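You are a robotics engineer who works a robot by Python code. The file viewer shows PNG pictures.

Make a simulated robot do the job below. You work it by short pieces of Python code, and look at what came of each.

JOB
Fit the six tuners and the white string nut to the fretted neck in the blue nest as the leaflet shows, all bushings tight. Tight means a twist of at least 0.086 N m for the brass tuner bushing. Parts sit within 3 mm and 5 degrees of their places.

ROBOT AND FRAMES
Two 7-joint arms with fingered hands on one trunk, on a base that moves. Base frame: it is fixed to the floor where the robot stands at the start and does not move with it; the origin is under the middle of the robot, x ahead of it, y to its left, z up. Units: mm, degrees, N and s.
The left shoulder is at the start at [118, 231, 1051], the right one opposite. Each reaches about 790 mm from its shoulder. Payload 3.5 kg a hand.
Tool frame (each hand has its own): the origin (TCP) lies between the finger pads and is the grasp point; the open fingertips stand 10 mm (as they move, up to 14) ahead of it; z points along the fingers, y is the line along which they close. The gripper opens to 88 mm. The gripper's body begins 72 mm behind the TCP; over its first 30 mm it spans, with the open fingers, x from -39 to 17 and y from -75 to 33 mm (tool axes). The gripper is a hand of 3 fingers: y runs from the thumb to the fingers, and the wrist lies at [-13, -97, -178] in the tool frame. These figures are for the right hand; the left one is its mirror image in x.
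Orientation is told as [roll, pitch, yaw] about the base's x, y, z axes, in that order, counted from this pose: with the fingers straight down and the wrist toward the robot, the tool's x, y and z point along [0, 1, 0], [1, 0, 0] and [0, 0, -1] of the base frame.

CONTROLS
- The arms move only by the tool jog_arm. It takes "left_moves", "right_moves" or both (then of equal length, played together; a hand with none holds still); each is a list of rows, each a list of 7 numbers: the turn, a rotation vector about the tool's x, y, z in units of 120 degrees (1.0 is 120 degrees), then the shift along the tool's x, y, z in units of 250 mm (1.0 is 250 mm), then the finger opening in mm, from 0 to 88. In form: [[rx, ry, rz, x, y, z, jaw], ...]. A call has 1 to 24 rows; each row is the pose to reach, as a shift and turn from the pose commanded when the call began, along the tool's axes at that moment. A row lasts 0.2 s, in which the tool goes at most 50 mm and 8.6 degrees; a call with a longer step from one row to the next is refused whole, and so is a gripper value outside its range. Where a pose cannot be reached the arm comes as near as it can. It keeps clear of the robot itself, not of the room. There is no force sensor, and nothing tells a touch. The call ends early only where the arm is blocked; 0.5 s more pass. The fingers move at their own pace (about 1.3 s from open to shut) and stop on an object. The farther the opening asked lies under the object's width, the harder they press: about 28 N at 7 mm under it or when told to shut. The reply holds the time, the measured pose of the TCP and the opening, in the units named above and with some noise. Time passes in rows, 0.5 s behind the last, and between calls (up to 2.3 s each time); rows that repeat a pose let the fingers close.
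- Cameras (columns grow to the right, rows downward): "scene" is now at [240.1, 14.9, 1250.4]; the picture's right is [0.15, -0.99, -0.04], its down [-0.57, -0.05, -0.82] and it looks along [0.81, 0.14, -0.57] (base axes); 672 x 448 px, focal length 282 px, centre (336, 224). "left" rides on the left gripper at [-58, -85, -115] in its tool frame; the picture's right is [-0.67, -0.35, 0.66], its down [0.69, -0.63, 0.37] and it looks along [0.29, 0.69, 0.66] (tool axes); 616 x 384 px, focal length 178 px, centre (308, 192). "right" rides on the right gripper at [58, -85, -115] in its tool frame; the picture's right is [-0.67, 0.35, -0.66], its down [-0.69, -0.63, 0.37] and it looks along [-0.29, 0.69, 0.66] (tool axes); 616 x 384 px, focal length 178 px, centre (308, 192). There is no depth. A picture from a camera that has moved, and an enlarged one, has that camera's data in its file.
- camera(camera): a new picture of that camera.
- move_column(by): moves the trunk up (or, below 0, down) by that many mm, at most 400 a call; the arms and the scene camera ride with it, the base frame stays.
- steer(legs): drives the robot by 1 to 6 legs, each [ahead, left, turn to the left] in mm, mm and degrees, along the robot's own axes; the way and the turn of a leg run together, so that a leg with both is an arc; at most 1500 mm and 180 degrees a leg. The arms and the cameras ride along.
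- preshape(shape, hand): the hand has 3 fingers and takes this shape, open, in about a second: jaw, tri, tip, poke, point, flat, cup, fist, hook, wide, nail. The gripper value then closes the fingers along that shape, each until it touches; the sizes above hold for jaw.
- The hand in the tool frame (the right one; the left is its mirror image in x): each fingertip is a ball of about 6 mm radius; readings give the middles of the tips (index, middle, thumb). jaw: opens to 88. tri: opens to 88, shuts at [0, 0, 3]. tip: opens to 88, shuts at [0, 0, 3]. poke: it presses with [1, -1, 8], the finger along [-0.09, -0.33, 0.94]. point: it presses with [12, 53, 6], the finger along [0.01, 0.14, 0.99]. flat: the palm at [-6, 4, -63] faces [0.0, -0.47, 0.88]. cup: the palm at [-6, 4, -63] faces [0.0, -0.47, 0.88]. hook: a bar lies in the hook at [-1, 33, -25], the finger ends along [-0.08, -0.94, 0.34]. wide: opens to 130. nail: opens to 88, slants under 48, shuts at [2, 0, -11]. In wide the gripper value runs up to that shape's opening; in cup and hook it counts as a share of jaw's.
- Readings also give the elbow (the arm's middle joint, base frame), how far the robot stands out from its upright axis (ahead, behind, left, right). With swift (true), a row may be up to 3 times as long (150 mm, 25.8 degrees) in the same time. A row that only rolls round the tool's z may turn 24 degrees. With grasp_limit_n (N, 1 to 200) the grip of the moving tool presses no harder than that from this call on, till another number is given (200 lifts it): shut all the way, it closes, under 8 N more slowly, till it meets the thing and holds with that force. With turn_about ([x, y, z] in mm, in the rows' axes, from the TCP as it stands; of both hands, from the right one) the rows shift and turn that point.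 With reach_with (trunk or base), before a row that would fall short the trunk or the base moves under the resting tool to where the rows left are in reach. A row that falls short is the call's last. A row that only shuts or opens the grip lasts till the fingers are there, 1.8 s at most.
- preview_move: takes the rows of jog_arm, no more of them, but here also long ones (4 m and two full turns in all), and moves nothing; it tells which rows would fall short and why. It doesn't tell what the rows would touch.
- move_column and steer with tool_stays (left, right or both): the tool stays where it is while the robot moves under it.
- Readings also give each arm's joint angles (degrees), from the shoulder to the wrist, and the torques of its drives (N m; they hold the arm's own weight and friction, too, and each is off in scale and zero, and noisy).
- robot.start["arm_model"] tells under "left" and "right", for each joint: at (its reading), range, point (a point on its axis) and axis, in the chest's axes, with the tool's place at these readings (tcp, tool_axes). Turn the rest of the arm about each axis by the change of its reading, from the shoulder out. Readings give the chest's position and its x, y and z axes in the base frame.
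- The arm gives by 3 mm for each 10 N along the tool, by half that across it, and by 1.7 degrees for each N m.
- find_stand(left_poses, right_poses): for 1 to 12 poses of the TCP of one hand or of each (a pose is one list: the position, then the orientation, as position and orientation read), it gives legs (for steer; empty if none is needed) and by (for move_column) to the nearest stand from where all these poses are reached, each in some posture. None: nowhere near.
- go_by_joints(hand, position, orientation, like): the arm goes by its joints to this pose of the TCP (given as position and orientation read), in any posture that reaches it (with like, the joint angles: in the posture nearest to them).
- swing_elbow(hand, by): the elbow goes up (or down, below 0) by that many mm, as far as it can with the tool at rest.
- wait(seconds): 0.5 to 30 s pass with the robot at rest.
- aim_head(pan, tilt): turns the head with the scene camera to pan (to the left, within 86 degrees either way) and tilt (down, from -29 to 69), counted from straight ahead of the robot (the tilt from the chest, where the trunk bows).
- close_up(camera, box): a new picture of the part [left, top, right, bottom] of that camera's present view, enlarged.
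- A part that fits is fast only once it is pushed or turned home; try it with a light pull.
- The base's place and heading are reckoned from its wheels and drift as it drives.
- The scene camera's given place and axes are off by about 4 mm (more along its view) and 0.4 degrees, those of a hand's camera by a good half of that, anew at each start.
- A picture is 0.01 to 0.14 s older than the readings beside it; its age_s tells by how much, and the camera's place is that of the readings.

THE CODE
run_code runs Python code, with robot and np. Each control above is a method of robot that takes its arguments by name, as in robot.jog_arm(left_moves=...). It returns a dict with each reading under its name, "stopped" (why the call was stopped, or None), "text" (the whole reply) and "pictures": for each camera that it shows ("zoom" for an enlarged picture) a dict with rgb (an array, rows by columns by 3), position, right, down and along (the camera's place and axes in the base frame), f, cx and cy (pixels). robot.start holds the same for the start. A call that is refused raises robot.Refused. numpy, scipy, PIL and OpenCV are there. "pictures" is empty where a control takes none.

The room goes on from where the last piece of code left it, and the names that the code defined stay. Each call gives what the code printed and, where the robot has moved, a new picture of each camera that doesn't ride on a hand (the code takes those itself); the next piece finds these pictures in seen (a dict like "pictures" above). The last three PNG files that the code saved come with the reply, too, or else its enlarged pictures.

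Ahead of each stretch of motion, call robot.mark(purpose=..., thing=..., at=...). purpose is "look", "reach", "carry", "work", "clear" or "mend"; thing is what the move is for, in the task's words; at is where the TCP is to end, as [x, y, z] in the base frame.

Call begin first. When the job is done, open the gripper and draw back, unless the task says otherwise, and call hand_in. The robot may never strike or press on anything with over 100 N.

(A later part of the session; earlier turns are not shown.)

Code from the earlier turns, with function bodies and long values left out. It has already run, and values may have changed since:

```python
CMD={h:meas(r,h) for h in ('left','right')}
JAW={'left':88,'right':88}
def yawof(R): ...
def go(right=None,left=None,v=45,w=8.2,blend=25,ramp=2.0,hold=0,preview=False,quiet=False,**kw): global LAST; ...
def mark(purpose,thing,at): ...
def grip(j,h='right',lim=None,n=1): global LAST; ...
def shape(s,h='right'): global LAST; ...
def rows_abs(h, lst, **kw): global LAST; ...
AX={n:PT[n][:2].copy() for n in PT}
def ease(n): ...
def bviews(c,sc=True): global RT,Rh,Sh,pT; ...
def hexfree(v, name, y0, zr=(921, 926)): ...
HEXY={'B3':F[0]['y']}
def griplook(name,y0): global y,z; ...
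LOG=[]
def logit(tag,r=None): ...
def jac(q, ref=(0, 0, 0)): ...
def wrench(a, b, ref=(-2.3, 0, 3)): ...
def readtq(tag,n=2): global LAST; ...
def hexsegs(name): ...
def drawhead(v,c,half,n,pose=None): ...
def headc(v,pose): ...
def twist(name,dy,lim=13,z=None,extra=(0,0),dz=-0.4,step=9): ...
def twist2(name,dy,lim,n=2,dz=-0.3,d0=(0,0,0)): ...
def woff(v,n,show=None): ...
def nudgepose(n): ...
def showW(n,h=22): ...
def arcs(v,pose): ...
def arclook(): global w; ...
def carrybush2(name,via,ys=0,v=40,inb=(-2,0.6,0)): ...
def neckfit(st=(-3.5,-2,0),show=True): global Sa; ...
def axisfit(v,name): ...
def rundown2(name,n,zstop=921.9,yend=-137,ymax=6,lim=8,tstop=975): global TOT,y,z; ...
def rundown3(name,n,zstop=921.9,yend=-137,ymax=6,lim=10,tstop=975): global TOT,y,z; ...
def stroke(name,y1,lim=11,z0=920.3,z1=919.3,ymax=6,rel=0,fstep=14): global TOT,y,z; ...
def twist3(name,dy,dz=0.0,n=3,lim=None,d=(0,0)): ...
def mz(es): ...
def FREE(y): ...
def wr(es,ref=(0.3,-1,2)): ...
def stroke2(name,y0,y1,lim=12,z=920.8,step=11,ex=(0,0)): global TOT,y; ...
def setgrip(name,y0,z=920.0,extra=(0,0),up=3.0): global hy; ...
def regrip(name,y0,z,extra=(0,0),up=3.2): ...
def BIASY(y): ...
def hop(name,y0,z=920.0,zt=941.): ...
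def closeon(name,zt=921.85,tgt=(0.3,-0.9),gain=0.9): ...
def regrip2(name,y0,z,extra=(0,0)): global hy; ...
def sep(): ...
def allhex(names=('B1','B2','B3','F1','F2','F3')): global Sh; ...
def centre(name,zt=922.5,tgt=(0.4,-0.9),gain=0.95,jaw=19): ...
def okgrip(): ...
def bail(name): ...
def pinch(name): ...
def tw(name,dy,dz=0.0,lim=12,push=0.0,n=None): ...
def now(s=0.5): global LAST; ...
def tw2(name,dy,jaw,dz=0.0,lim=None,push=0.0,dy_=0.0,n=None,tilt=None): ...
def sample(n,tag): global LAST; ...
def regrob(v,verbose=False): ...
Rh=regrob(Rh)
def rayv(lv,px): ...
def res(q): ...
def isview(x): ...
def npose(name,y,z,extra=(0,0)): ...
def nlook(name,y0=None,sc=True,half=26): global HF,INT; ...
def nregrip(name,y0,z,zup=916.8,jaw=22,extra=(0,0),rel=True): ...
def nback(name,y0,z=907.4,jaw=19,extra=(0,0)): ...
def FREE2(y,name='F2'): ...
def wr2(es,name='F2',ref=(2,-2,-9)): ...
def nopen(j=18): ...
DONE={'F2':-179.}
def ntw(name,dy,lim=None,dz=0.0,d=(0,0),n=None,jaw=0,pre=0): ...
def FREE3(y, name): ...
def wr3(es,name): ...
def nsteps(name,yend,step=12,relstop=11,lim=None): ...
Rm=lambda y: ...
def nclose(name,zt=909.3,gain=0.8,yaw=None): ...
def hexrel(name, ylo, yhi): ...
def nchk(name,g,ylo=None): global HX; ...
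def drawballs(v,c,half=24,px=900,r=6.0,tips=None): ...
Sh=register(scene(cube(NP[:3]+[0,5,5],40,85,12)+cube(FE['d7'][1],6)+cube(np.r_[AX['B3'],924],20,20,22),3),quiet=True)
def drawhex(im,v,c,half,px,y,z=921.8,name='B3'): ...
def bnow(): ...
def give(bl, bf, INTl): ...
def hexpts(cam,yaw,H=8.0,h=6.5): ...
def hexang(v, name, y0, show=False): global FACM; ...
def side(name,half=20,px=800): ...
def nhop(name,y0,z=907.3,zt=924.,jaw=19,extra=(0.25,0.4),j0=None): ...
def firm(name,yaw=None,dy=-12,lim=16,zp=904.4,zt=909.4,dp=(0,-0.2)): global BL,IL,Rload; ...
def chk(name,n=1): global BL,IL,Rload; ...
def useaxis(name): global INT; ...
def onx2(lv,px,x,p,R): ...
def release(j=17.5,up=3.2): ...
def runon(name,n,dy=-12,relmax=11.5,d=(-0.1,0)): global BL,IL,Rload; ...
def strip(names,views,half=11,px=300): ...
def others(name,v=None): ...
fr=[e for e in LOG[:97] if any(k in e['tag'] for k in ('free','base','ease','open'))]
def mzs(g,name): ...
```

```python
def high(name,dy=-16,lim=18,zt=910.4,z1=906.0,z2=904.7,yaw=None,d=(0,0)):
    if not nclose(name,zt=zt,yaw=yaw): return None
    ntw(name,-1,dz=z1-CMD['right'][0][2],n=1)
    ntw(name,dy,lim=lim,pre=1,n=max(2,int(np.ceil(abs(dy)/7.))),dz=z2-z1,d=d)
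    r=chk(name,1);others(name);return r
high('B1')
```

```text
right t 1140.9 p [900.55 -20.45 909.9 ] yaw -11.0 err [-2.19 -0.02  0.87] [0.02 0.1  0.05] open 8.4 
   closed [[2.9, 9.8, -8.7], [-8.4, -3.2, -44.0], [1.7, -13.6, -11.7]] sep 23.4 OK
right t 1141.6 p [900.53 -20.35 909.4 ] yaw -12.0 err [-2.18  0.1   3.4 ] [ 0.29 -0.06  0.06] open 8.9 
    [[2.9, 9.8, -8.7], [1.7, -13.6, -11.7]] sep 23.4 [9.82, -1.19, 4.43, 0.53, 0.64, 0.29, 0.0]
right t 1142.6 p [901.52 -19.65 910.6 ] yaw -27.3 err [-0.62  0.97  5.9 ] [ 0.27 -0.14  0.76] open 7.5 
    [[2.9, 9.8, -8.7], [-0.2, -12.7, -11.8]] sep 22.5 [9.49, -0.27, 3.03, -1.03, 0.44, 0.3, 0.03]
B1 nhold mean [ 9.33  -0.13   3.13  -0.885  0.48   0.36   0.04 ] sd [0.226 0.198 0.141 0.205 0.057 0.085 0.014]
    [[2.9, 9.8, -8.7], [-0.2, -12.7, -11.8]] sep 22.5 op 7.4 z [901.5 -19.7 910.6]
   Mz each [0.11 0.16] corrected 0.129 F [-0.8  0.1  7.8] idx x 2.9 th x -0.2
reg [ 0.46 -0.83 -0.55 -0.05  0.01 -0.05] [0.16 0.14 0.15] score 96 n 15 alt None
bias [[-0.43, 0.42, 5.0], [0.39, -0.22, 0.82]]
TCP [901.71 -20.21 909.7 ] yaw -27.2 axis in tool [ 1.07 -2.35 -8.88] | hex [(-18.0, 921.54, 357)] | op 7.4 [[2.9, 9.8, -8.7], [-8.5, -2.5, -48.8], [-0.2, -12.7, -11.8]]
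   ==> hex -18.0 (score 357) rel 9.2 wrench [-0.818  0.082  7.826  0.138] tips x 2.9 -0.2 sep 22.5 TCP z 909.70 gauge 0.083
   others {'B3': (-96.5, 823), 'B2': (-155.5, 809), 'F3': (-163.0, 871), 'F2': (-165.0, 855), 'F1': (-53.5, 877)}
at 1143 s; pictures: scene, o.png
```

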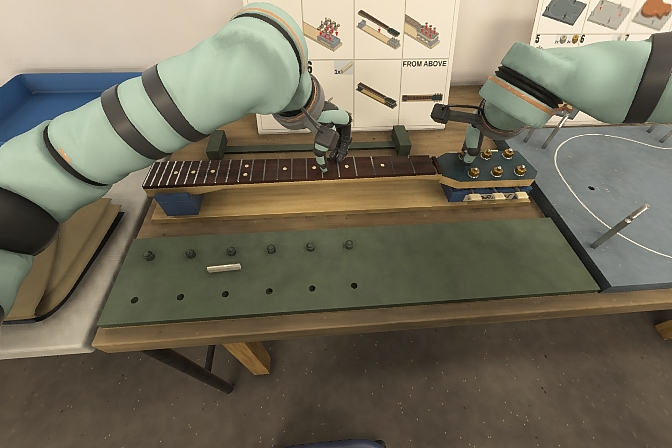

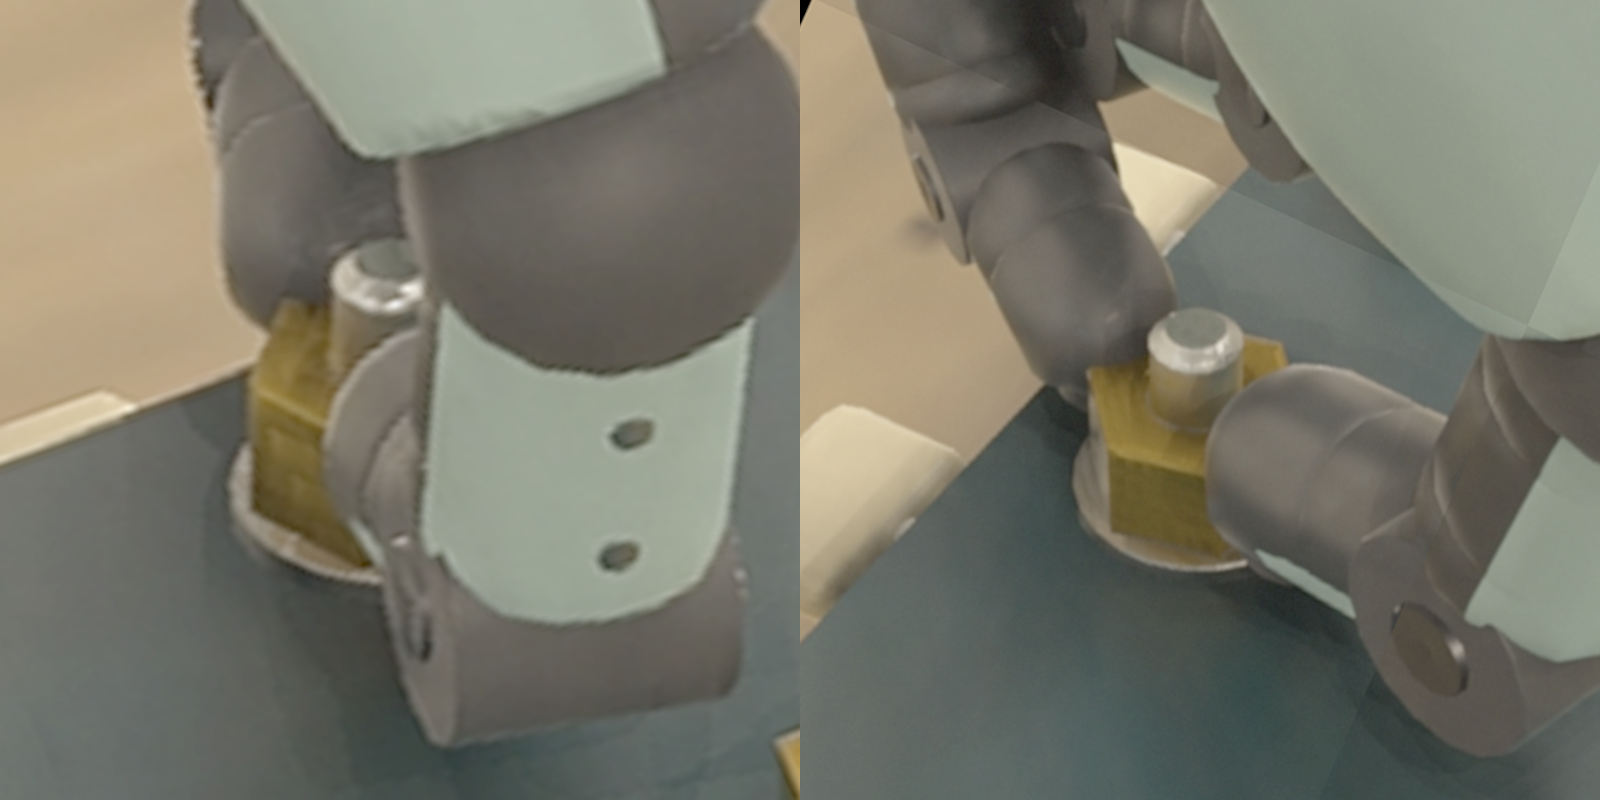

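```python
ntw('B1',-6,n=1)
chk('B1',1);others('B1')
```

```text
right t 1143.8 p [901.18 -20.02 910.4 ] yaw -33.4 err [-0.73  0.61  5.7 ] [ 0.3  -0.08  0.66] open 7.7 
    [[2.9, 9.8, -8.7], [0.2, -12.2, -11.8]] sep 22.0 [9.0, 0.35, 2.45, 0.31, 1.09, 0.87, -0.05]
B1 nhold mean [ 9.125  0.095  2.68   0.265  1.035  0.82  -0.025] sd [0.177 0.361 0.325 0.064 0.078 0.071 0.035]
    [[2.9, 9.8, -8.7], [0.2, -12.2, -11.8]] sep 22.0 op 7.7 z [901.2 -20.  910.4]
   Mz each [0.16 0.2 ] corrected 0.148 F [-3.2 -3.4  7.4] idx x 2.9 th x 0.2
reg [ 0.28 -0.62 -0.72 -0.12  0.03  0.03] [0.16 0.12 0.15] score 98 n 15 alt None
bias [[-0.64, -0.03, 4.85], [0.19, -0.05, 0.69]]
TCP [901.27 -20.66 909.55] yaw -33.3 axis in tool [ 1.36 -2.33 -9.03] | hex [(-24.500000000000007, 921.66, 347)] | op 7.7 [[2.9, 9.8, -8.7], [-8.5, -2.5, -48.8], [0.2, -12.2, -11.8]]
   ==> hex -25.0 (score 340) rel 8.3 wrench [-3.229 -3.371  7.441  0.18 ] tips x 2.9 0.2 sep 22.0 TCP z 909.55 gauge 0.083
   others {'B3': (-96.5, 831), 'B2': (-155.0, 816), 'F3': (-162.5, 845), 'F2': (-165.0, 855), 'F1': (-53.5, 873)}
at 1144 s; pictures: scene, o.png
```

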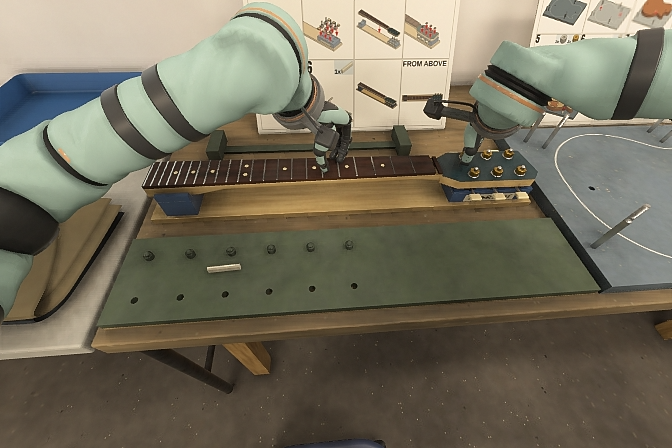

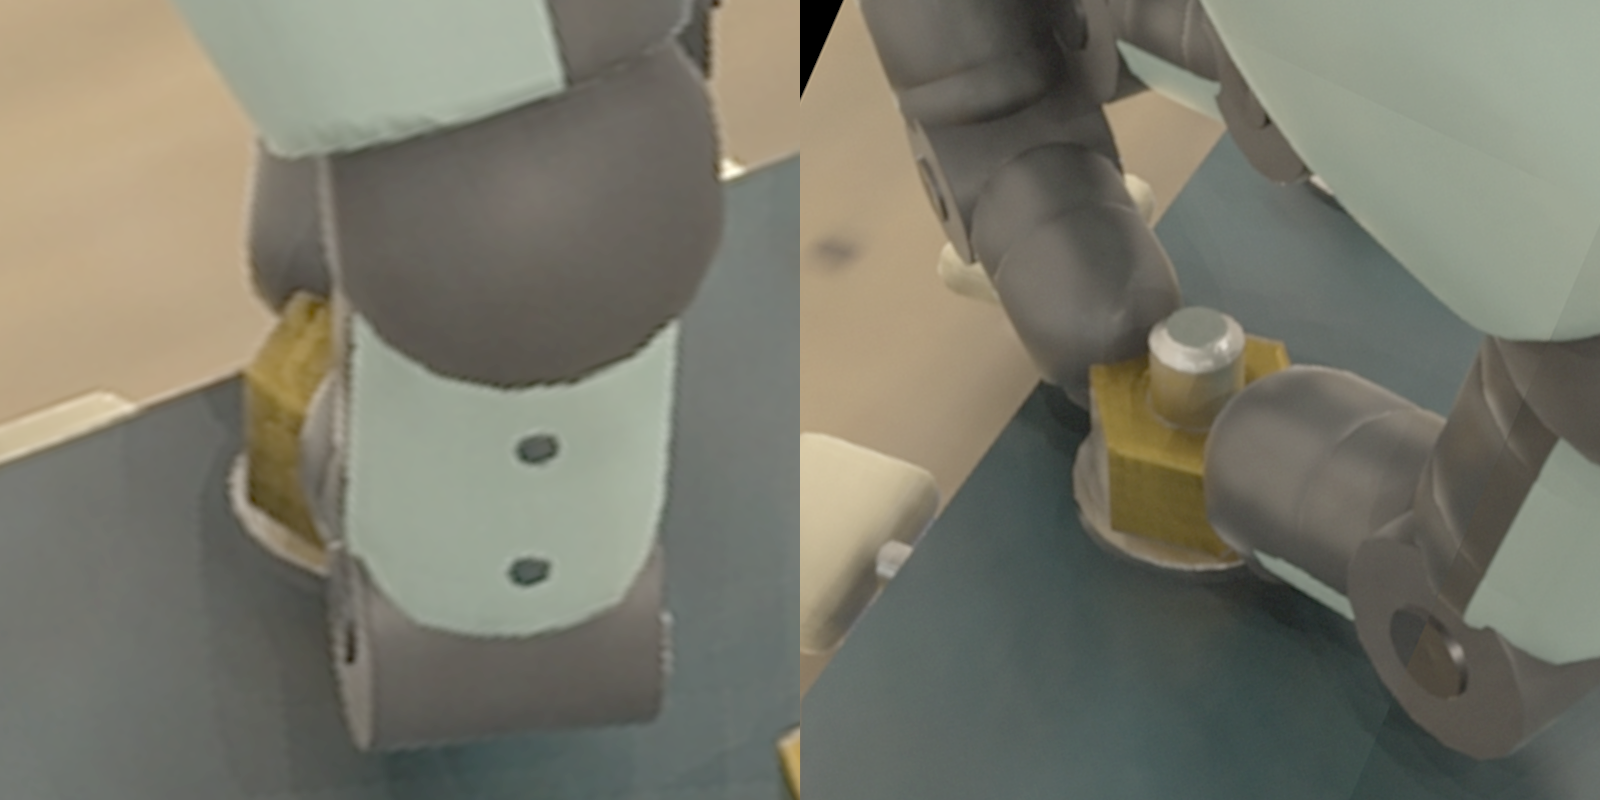

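```python
ntw('B1',-7,n=1)
chk('B1',1);others('B1')
```

```text
right t 1145.0 p [900.51 -20.76 910.3 ] yaw -40.7 err [-1.12 -0.17  5.6 ] [-0.06 -0.22  0.35] open 7.6 
    [[2.9, 9.8, -8.7], [-1.1, -12.7, -11.5]] sep 22.5 [11.35, 0.14, 4.62, -1.78, 0.13, 0.11, 0.18]
B1 nhold mean [11.48   0.055  4.705 -1.5    0.18   0.025  0.16 ] sd [0.184 0.12  0.12  0.396 0.071 0.12  0.028]
    [[2.9, 9.8, -8.7], [-1.1, -12.7, -11.5]] sep 22.5 op 7.4 z [900.5 -20.8 910.3]
   Mz each [0.22 0.16] corrected 0.200 F [1.1 0.4 5. ] idx x 2.9 th x -1.1
reg [ 0.37 -0.26 -0.89 -0.11  0.02  0.08] [0.18 0.13 0.15] score 90 n 15 alt None
bias [[-0.68, -0.35, 4.98], [-0.17, -0.2, 0.44]]
TCP [900.95 -20.95 909.68] yaw -40.6 axis in tool [ 1.42 -2.37 -8.92] | hex [(-29.500000000000007, 921.61, 373)] | op 7.4 [[2.9, 9.8, -8.7], [-8.5, -2.5, -48.8], [-1.1, -12.7, -11.5]]
   ==> hex -32.0 (score 372) rel 8.6 wrench [1.096 0.426 4.953 0.189] tips x 2.9 -1.1 sep 22.5 TCP z 909.68 gauge 0.106
   others {'B3': (-97.5, 806), 'B2': (-156.0, 777), 'F3': (-163.5, 875), 'F2': (-164.0, 835), 'F1': (-53.0, 864)}
at 1145 s; pictures: scene, o.png
```

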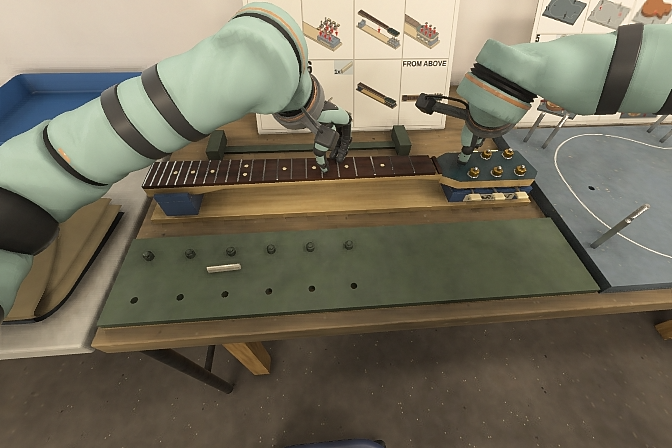

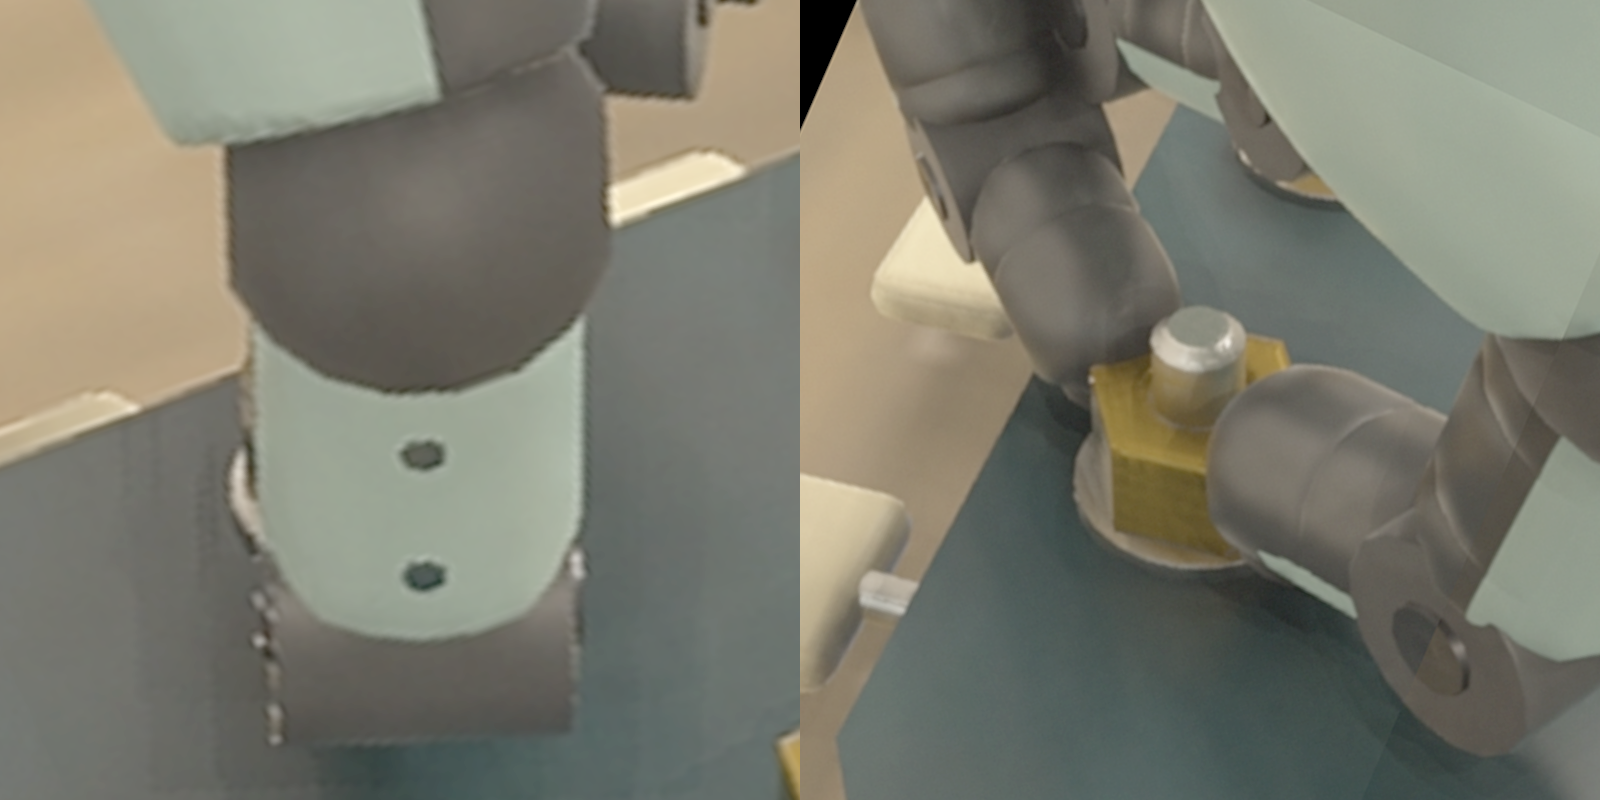

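```python
ntw('B1',-7,n=1)
chk('B1',1);others('B1')
```

```text
right t 1146.1 p [900.21 -20.82 910.2 ] yaw -47.2 err [-1.16 -0.3   5.5 ] [0.29 0.13 0.75] open 7.5 
    [[2.9, 9.8, -8.7], [-1.1, -12.7, -11.5]] sep 22.5 [10.71, -0.14, 3.79, -1.1, 0.69, 0.23, 0.14]
B1 nhold mean [10.735 -0.325  4.31  -1.16   0.59   0.015  0.2  ] sd [0.035 0.262 0.735 0.085 0.141 0.304 0.085]
    [[2.9, 9.8, -8.7], [-0.1, -12.3, -12.3]] sep 22.1 op 8.1 z [900.1 -21.1 910.1]
   Mz each [0.23 0.28] corrected 0.277 F [ 1.9 -0.7  7.6] idx x 2.9 th x -0.6
reg [ 0.3  -1.37 -0.6  -0.1   0.02  0.  ] [0.19 0.18 0.15] score 76 n 8 alt (75, array([ 0.2, -0.5, -0.5]))
bias [[-0.95, -1.5, 4.66], [0.19, 0.15, 0.76]]
TCP [900.42 -22.02 909.36] yaw -47.2 axis in tool [ 2.2  -3.02 -9.23] | hex [(-38.00000000000001, 921.57, 404)] | op 8.1 [[2.9, 9.8, -8.7], [-8.5, -2.5, -48.8], [-0.1, -12.3, -12.3]]
   ==> hex -37.5 (score 404) rel 9.7 wrench [ 1.939 -0.656  7.633  0.258] tips x 2.9 -0.1 sep 22.1 TCP z 909.36 gauge 0.061
   others {'B3': (-98.0, 820), 'B2': (-155.5, 807), 'F3': (-163.0, 854), 'F2': (-165.0, 859), 'F1': (-53.5, 828)}
at 1147 s; pictures: scene, o.png
```

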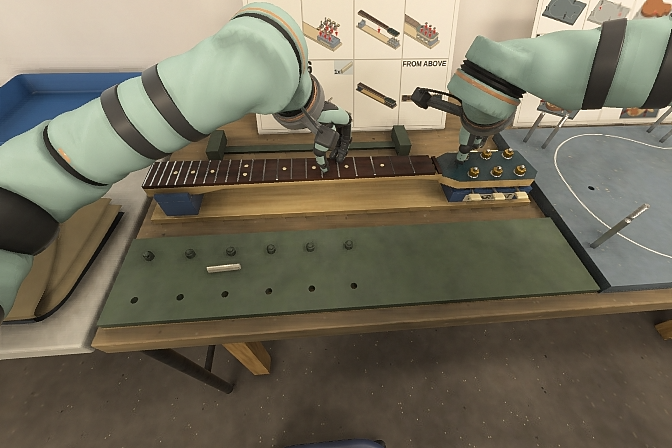

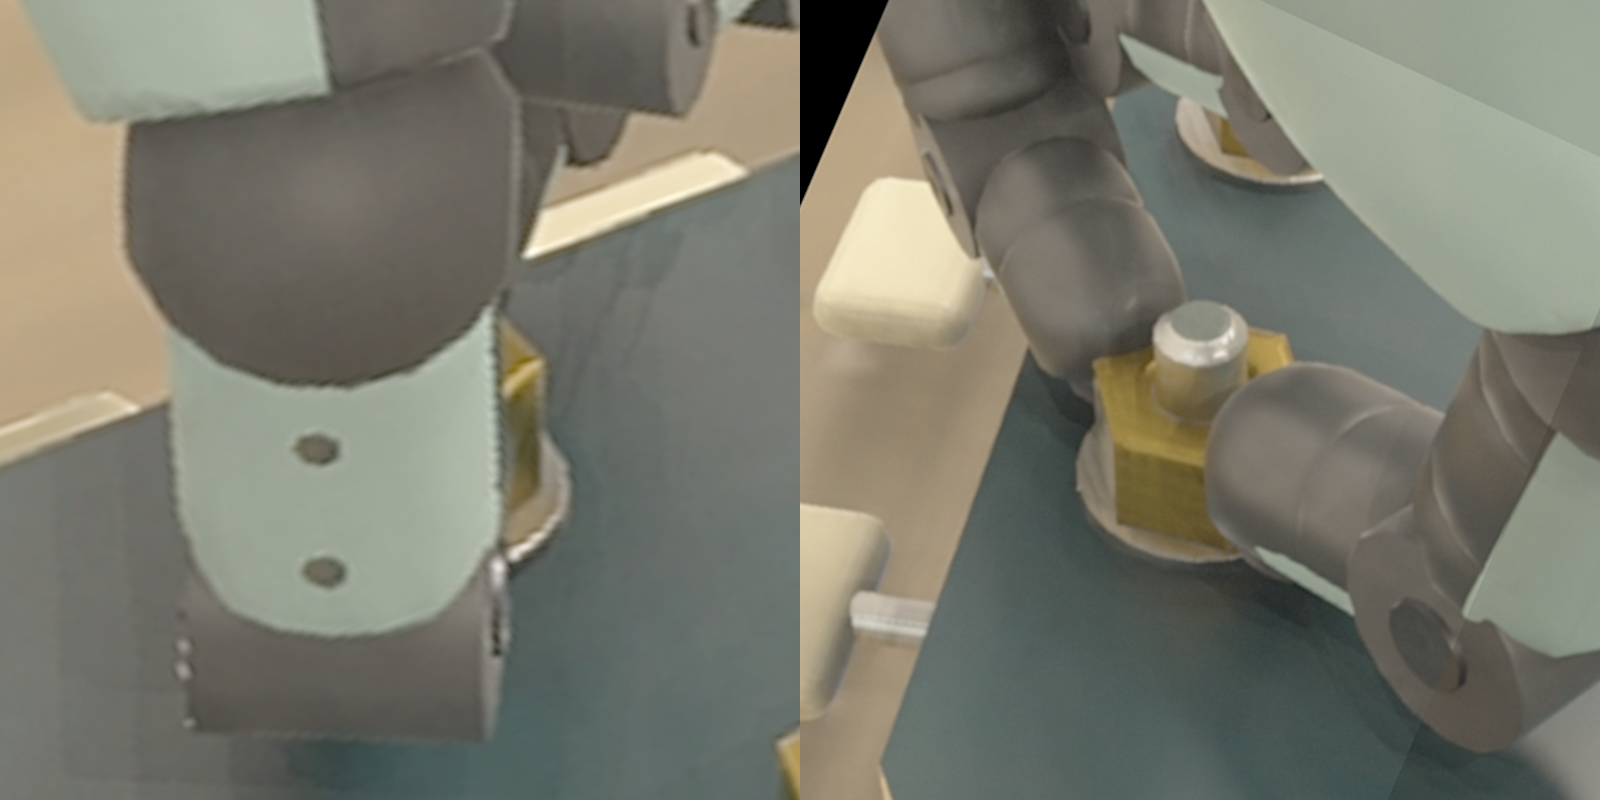

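```python
release(18,3.6);nlook('B1',-38);others('B1',Sh);print(hexang(Rh,'B1',-38))
```

```text
right t 1148.1 p [900.27 -20.6  910.4 ] yaw -47.6 err [-1.1  -0.09  2.1 ] [0.23 0.34 0.45] open 18.4 
reg [ 0.57 -0.39 -1.09 -0.09 -0.01 -0.04] [0.17 0.15 0.16] score 81 n 7 alt (79, array([ 0.7, -1.1, -1.2]))
bias [[-0.95, -0.28, 1.29], [0.14, 0.34, 0.41]]
TCP [900.42 -20.79 909.59] yaw -47.6 axis in tool [ 1.33 -2.15 -8.98] | hex [(-36.5, 921.27, 269), (-34.5, 921.87, 520)] | op 18.4 [[1.6, 14.6, -9.7], [-7.8, -3.5, -39.9], [2.1, -15.4, -12.3]]
   others {'B3': (-96.5, 846), 'B2': (-155.0, 794), 'F3': (-162.5, 866), 'F2': (-165.0, 861), 'F1': (-54.5, 852)}
[(-36.5, 571), (-35.5, 485)]
at 1148 s; pictures: scene, o.png
```

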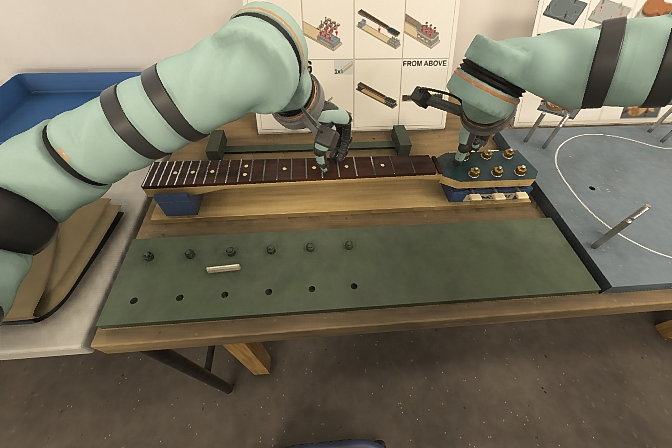

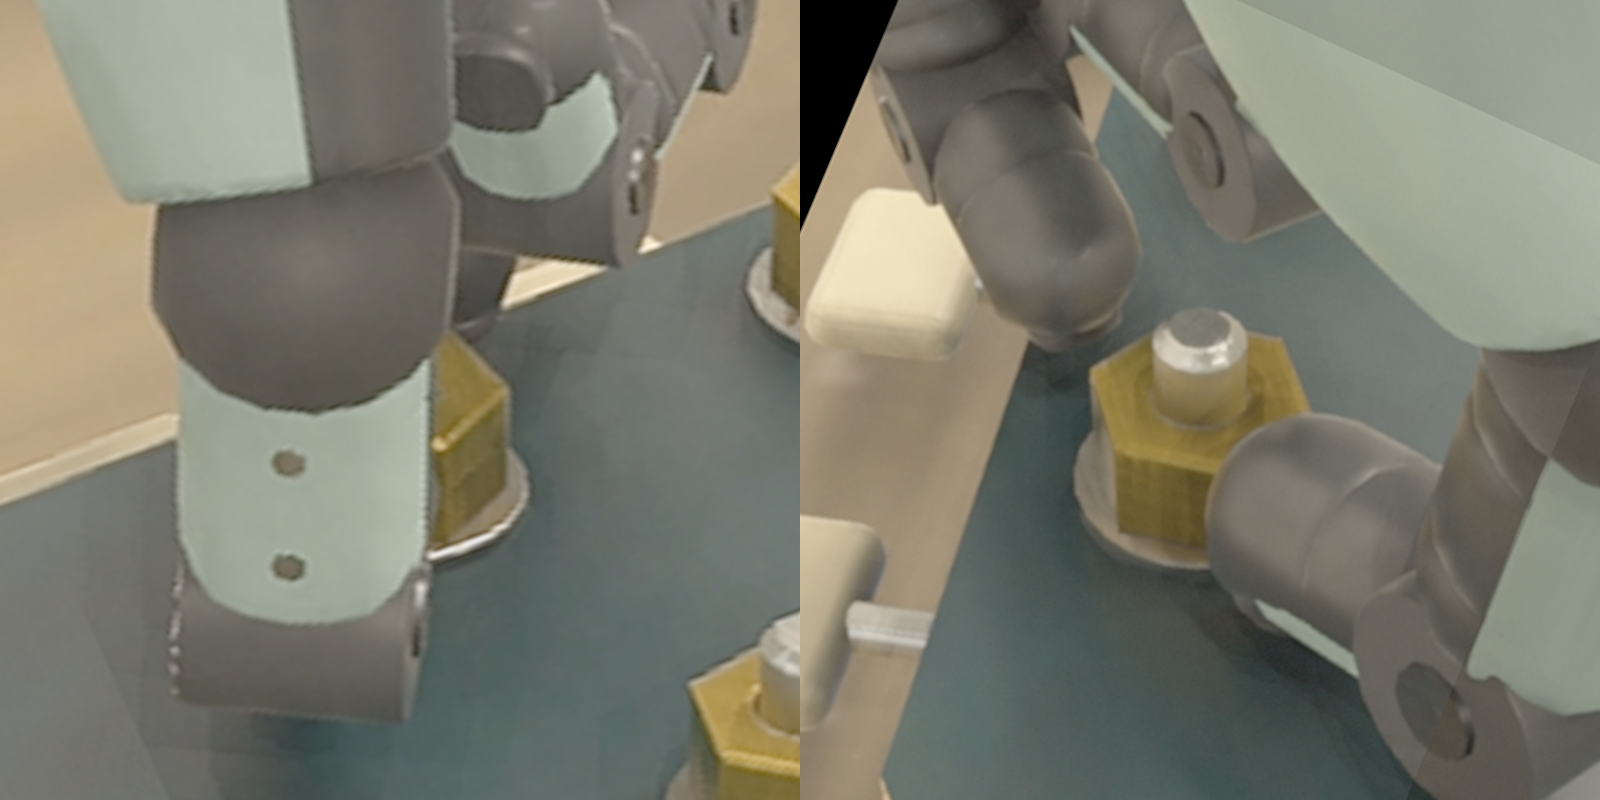

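```python
import inspect, linecache
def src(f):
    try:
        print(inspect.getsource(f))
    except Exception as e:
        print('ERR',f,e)
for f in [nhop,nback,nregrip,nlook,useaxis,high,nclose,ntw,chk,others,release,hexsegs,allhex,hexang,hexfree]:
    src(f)
print(HEXY, DONE if 'DONE' in globals() else None)
print(CMD, JAW)
```

```text
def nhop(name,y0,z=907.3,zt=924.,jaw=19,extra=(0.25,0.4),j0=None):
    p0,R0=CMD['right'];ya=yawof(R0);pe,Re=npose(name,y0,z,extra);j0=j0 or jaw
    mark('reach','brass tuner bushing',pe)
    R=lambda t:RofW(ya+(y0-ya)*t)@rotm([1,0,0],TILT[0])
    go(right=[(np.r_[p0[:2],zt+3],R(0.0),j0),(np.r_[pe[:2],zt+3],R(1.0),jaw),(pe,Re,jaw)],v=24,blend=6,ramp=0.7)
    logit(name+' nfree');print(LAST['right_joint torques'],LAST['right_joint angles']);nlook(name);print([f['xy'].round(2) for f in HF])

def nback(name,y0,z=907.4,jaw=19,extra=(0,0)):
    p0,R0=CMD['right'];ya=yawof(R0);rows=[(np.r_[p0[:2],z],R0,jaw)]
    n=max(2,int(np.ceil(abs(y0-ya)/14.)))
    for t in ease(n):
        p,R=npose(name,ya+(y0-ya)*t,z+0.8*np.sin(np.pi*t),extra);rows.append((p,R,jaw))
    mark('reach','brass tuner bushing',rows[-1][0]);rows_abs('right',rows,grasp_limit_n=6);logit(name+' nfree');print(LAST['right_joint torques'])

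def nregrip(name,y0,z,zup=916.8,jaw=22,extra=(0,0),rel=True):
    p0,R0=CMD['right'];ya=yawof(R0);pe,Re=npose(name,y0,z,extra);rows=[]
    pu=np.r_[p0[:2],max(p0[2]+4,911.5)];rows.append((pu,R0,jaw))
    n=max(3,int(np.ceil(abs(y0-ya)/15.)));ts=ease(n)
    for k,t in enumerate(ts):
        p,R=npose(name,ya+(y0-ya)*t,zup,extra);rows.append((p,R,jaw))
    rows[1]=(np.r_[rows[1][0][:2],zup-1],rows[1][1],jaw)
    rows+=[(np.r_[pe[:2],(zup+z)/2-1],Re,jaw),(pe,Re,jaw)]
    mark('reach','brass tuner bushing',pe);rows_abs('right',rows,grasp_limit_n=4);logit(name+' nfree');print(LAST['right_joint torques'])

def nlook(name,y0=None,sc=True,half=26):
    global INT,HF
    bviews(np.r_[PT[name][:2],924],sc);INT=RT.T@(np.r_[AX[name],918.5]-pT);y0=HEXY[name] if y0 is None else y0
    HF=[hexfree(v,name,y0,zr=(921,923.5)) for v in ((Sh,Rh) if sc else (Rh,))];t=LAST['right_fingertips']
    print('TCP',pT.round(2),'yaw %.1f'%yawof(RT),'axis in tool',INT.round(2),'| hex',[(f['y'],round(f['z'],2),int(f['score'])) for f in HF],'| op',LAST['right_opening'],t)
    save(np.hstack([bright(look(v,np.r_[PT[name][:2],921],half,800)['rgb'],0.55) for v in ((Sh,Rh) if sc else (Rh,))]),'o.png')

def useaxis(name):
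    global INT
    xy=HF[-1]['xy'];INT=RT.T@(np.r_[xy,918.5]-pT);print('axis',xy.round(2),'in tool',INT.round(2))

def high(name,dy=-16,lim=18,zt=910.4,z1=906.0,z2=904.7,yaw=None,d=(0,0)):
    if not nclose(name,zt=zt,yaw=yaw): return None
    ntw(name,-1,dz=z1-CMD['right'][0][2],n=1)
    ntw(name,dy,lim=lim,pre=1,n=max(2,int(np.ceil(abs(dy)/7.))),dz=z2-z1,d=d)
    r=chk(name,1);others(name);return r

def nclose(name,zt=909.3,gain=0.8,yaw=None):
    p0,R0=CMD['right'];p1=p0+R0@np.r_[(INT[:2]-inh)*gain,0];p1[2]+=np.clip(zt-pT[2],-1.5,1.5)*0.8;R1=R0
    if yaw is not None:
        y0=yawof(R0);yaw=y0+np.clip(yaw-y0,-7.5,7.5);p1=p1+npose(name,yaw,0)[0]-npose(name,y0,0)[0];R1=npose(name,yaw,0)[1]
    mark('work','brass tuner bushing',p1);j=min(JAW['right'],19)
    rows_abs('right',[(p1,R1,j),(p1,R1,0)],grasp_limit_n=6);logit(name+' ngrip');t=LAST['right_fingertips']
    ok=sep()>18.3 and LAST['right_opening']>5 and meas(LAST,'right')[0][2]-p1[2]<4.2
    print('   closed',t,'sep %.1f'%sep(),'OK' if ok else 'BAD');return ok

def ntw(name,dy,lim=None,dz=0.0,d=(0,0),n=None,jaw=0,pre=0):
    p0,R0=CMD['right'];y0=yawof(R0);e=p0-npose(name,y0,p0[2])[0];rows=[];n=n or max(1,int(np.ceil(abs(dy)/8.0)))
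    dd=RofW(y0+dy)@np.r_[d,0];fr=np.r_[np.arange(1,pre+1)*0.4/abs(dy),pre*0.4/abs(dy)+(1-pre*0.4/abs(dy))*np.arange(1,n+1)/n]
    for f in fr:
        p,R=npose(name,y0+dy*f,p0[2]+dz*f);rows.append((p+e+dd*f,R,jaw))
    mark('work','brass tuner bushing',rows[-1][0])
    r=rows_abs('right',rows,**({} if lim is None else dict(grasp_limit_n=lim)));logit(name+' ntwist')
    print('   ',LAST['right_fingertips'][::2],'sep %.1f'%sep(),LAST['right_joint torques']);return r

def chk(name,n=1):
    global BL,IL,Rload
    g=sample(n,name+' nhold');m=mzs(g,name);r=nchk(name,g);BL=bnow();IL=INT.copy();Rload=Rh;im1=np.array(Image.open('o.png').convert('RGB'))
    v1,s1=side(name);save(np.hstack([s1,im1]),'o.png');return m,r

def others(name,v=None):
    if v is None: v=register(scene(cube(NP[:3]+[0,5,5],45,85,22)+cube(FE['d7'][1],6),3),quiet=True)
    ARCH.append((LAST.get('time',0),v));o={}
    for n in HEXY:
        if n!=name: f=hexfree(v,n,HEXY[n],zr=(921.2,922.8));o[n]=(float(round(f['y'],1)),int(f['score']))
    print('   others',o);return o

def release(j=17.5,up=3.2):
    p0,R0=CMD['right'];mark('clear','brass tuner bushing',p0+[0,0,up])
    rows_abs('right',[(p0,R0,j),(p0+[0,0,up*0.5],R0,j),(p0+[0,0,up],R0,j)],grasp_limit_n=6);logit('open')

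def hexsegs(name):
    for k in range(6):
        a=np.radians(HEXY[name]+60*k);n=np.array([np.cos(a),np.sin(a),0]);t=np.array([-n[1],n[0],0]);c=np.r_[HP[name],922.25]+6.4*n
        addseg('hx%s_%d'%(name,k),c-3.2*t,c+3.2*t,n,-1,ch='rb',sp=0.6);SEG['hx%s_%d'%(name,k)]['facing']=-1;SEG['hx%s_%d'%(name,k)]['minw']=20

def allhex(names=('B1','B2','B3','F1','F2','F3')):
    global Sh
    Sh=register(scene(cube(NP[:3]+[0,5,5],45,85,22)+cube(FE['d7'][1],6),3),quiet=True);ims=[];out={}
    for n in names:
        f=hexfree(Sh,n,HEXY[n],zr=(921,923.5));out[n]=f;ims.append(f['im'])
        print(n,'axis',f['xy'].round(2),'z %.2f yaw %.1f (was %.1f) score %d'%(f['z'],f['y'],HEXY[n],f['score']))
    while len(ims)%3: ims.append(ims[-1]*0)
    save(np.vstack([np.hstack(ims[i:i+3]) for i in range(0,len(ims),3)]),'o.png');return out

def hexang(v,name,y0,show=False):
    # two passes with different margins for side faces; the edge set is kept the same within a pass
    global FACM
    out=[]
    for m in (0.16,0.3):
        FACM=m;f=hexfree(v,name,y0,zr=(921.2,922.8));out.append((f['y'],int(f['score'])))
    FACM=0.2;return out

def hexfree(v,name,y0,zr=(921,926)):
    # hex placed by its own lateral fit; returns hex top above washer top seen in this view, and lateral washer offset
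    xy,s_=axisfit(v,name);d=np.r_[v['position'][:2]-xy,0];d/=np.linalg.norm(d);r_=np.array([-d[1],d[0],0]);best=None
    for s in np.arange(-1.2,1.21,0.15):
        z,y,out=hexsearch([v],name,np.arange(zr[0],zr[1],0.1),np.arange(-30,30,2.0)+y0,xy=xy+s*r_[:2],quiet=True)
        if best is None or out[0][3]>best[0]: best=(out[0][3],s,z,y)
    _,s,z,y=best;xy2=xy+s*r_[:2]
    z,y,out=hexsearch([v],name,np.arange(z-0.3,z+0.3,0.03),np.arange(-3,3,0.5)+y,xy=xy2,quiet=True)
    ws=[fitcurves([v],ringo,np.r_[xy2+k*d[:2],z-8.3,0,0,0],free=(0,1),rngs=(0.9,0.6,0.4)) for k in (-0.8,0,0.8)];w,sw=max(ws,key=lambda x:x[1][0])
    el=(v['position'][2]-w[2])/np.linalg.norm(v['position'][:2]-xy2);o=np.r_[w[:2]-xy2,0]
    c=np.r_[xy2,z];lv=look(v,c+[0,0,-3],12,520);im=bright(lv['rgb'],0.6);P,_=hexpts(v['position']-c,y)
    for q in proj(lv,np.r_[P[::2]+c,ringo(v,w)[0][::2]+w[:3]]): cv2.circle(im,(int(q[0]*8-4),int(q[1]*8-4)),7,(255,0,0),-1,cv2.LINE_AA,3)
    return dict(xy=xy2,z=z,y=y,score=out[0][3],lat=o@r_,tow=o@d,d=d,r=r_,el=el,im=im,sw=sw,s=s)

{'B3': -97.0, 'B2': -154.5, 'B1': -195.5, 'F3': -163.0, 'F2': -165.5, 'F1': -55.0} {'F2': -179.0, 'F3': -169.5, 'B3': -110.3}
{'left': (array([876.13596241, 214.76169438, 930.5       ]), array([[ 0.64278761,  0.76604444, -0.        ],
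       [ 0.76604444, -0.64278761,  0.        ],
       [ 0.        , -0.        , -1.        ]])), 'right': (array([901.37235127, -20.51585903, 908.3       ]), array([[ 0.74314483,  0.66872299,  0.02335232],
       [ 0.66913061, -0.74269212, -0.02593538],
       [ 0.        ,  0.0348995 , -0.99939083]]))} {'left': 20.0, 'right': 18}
at 1148 s; pictures: none, as the robot has not moved
```

```python
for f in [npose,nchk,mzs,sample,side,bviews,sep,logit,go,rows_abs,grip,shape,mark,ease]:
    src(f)
HEXY['B1']=-216.0;hexsegs('B1');DONE['B1']=-216.0
o=allhex()
```

```text
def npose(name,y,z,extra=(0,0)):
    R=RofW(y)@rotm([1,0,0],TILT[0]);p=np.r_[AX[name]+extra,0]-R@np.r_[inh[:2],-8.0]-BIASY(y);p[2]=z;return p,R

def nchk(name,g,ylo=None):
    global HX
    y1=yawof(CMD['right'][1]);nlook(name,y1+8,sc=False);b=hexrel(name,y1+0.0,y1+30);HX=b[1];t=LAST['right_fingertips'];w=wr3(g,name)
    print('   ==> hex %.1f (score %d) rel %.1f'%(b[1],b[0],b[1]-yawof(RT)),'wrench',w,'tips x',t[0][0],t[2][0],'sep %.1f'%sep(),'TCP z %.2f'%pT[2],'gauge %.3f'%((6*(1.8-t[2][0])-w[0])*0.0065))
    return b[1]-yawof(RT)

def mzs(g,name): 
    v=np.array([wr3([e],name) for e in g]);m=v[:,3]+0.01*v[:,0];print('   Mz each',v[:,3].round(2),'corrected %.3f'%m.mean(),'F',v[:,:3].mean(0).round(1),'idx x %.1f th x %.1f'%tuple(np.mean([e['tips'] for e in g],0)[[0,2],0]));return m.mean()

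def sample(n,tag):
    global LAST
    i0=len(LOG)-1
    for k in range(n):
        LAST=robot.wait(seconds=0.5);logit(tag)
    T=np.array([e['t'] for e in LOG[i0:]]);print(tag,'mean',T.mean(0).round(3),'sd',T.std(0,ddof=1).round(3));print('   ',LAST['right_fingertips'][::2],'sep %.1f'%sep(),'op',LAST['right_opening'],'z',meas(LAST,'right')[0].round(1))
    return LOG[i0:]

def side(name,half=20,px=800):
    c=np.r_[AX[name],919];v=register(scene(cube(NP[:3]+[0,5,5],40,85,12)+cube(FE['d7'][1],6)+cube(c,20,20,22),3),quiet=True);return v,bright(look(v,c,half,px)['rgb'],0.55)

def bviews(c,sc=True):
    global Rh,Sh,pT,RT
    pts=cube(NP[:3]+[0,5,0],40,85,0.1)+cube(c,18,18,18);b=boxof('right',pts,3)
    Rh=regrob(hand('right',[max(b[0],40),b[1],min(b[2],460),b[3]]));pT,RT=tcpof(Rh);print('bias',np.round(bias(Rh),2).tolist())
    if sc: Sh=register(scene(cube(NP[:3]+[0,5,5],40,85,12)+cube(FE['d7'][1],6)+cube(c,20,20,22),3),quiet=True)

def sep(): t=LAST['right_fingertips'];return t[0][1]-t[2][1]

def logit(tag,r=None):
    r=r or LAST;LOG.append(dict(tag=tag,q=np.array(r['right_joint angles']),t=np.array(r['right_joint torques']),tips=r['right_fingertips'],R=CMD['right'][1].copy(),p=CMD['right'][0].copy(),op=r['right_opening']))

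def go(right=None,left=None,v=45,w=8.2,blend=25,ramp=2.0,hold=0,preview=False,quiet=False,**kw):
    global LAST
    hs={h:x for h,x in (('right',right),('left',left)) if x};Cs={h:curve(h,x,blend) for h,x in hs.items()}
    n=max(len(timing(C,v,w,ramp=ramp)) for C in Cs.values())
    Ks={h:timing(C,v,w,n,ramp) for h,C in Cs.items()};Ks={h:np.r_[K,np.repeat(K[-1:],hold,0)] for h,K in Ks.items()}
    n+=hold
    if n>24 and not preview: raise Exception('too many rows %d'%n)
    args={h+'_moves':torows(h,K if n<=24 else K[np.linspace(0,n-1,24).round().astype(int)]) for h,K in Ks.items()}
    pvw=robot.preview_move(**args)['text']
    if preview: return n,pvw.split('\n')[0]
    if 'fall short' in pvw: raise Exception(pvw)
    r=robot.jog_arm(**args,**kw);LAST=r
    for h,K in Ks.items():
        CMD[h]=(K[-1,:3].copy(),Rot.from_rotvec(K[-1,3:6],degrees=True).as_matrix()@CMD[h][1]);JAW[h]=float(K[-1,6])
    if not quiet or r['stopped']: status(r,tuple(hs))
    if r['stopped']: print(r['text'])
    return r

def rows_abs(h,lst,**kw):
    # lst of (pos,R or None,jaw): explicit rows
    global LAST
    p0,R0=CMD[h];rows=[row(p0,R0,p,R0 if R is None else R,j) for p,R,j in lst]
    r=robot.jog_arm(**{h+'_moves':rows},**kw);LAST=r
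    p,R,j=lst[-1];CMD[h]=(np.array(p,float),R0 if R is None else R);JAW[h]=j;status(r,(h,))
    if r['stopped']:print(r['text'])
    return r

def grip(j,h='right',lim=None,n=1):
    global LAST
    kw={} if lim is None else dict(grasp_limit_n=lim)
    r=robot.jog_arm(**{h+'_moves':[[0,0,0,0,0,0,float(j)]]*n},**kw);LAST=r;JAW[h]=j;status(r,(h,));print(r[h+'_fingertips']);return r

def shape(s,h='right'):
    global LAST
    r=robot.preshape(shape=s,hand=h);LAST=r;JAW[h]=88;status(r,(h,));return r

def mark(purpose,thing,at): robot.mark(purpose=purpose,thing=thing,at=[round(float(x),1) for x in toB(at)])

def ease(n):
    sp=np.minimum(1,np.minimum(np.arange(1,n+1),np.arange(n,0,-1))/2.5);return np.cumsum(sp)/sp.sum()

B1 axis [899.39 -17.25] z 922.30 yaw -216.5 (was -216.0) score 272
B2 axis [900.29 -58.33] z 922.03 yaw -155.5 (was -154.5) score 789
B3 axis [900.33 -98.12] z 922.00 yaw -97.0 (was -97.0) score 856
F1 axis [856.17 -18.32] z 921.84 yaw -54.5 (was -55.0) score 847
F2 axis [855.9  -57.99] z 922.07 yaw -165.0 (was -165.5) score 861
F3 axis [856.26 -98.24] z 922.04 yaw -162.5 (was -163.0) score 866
at 1148 s; pictures: o.png
```

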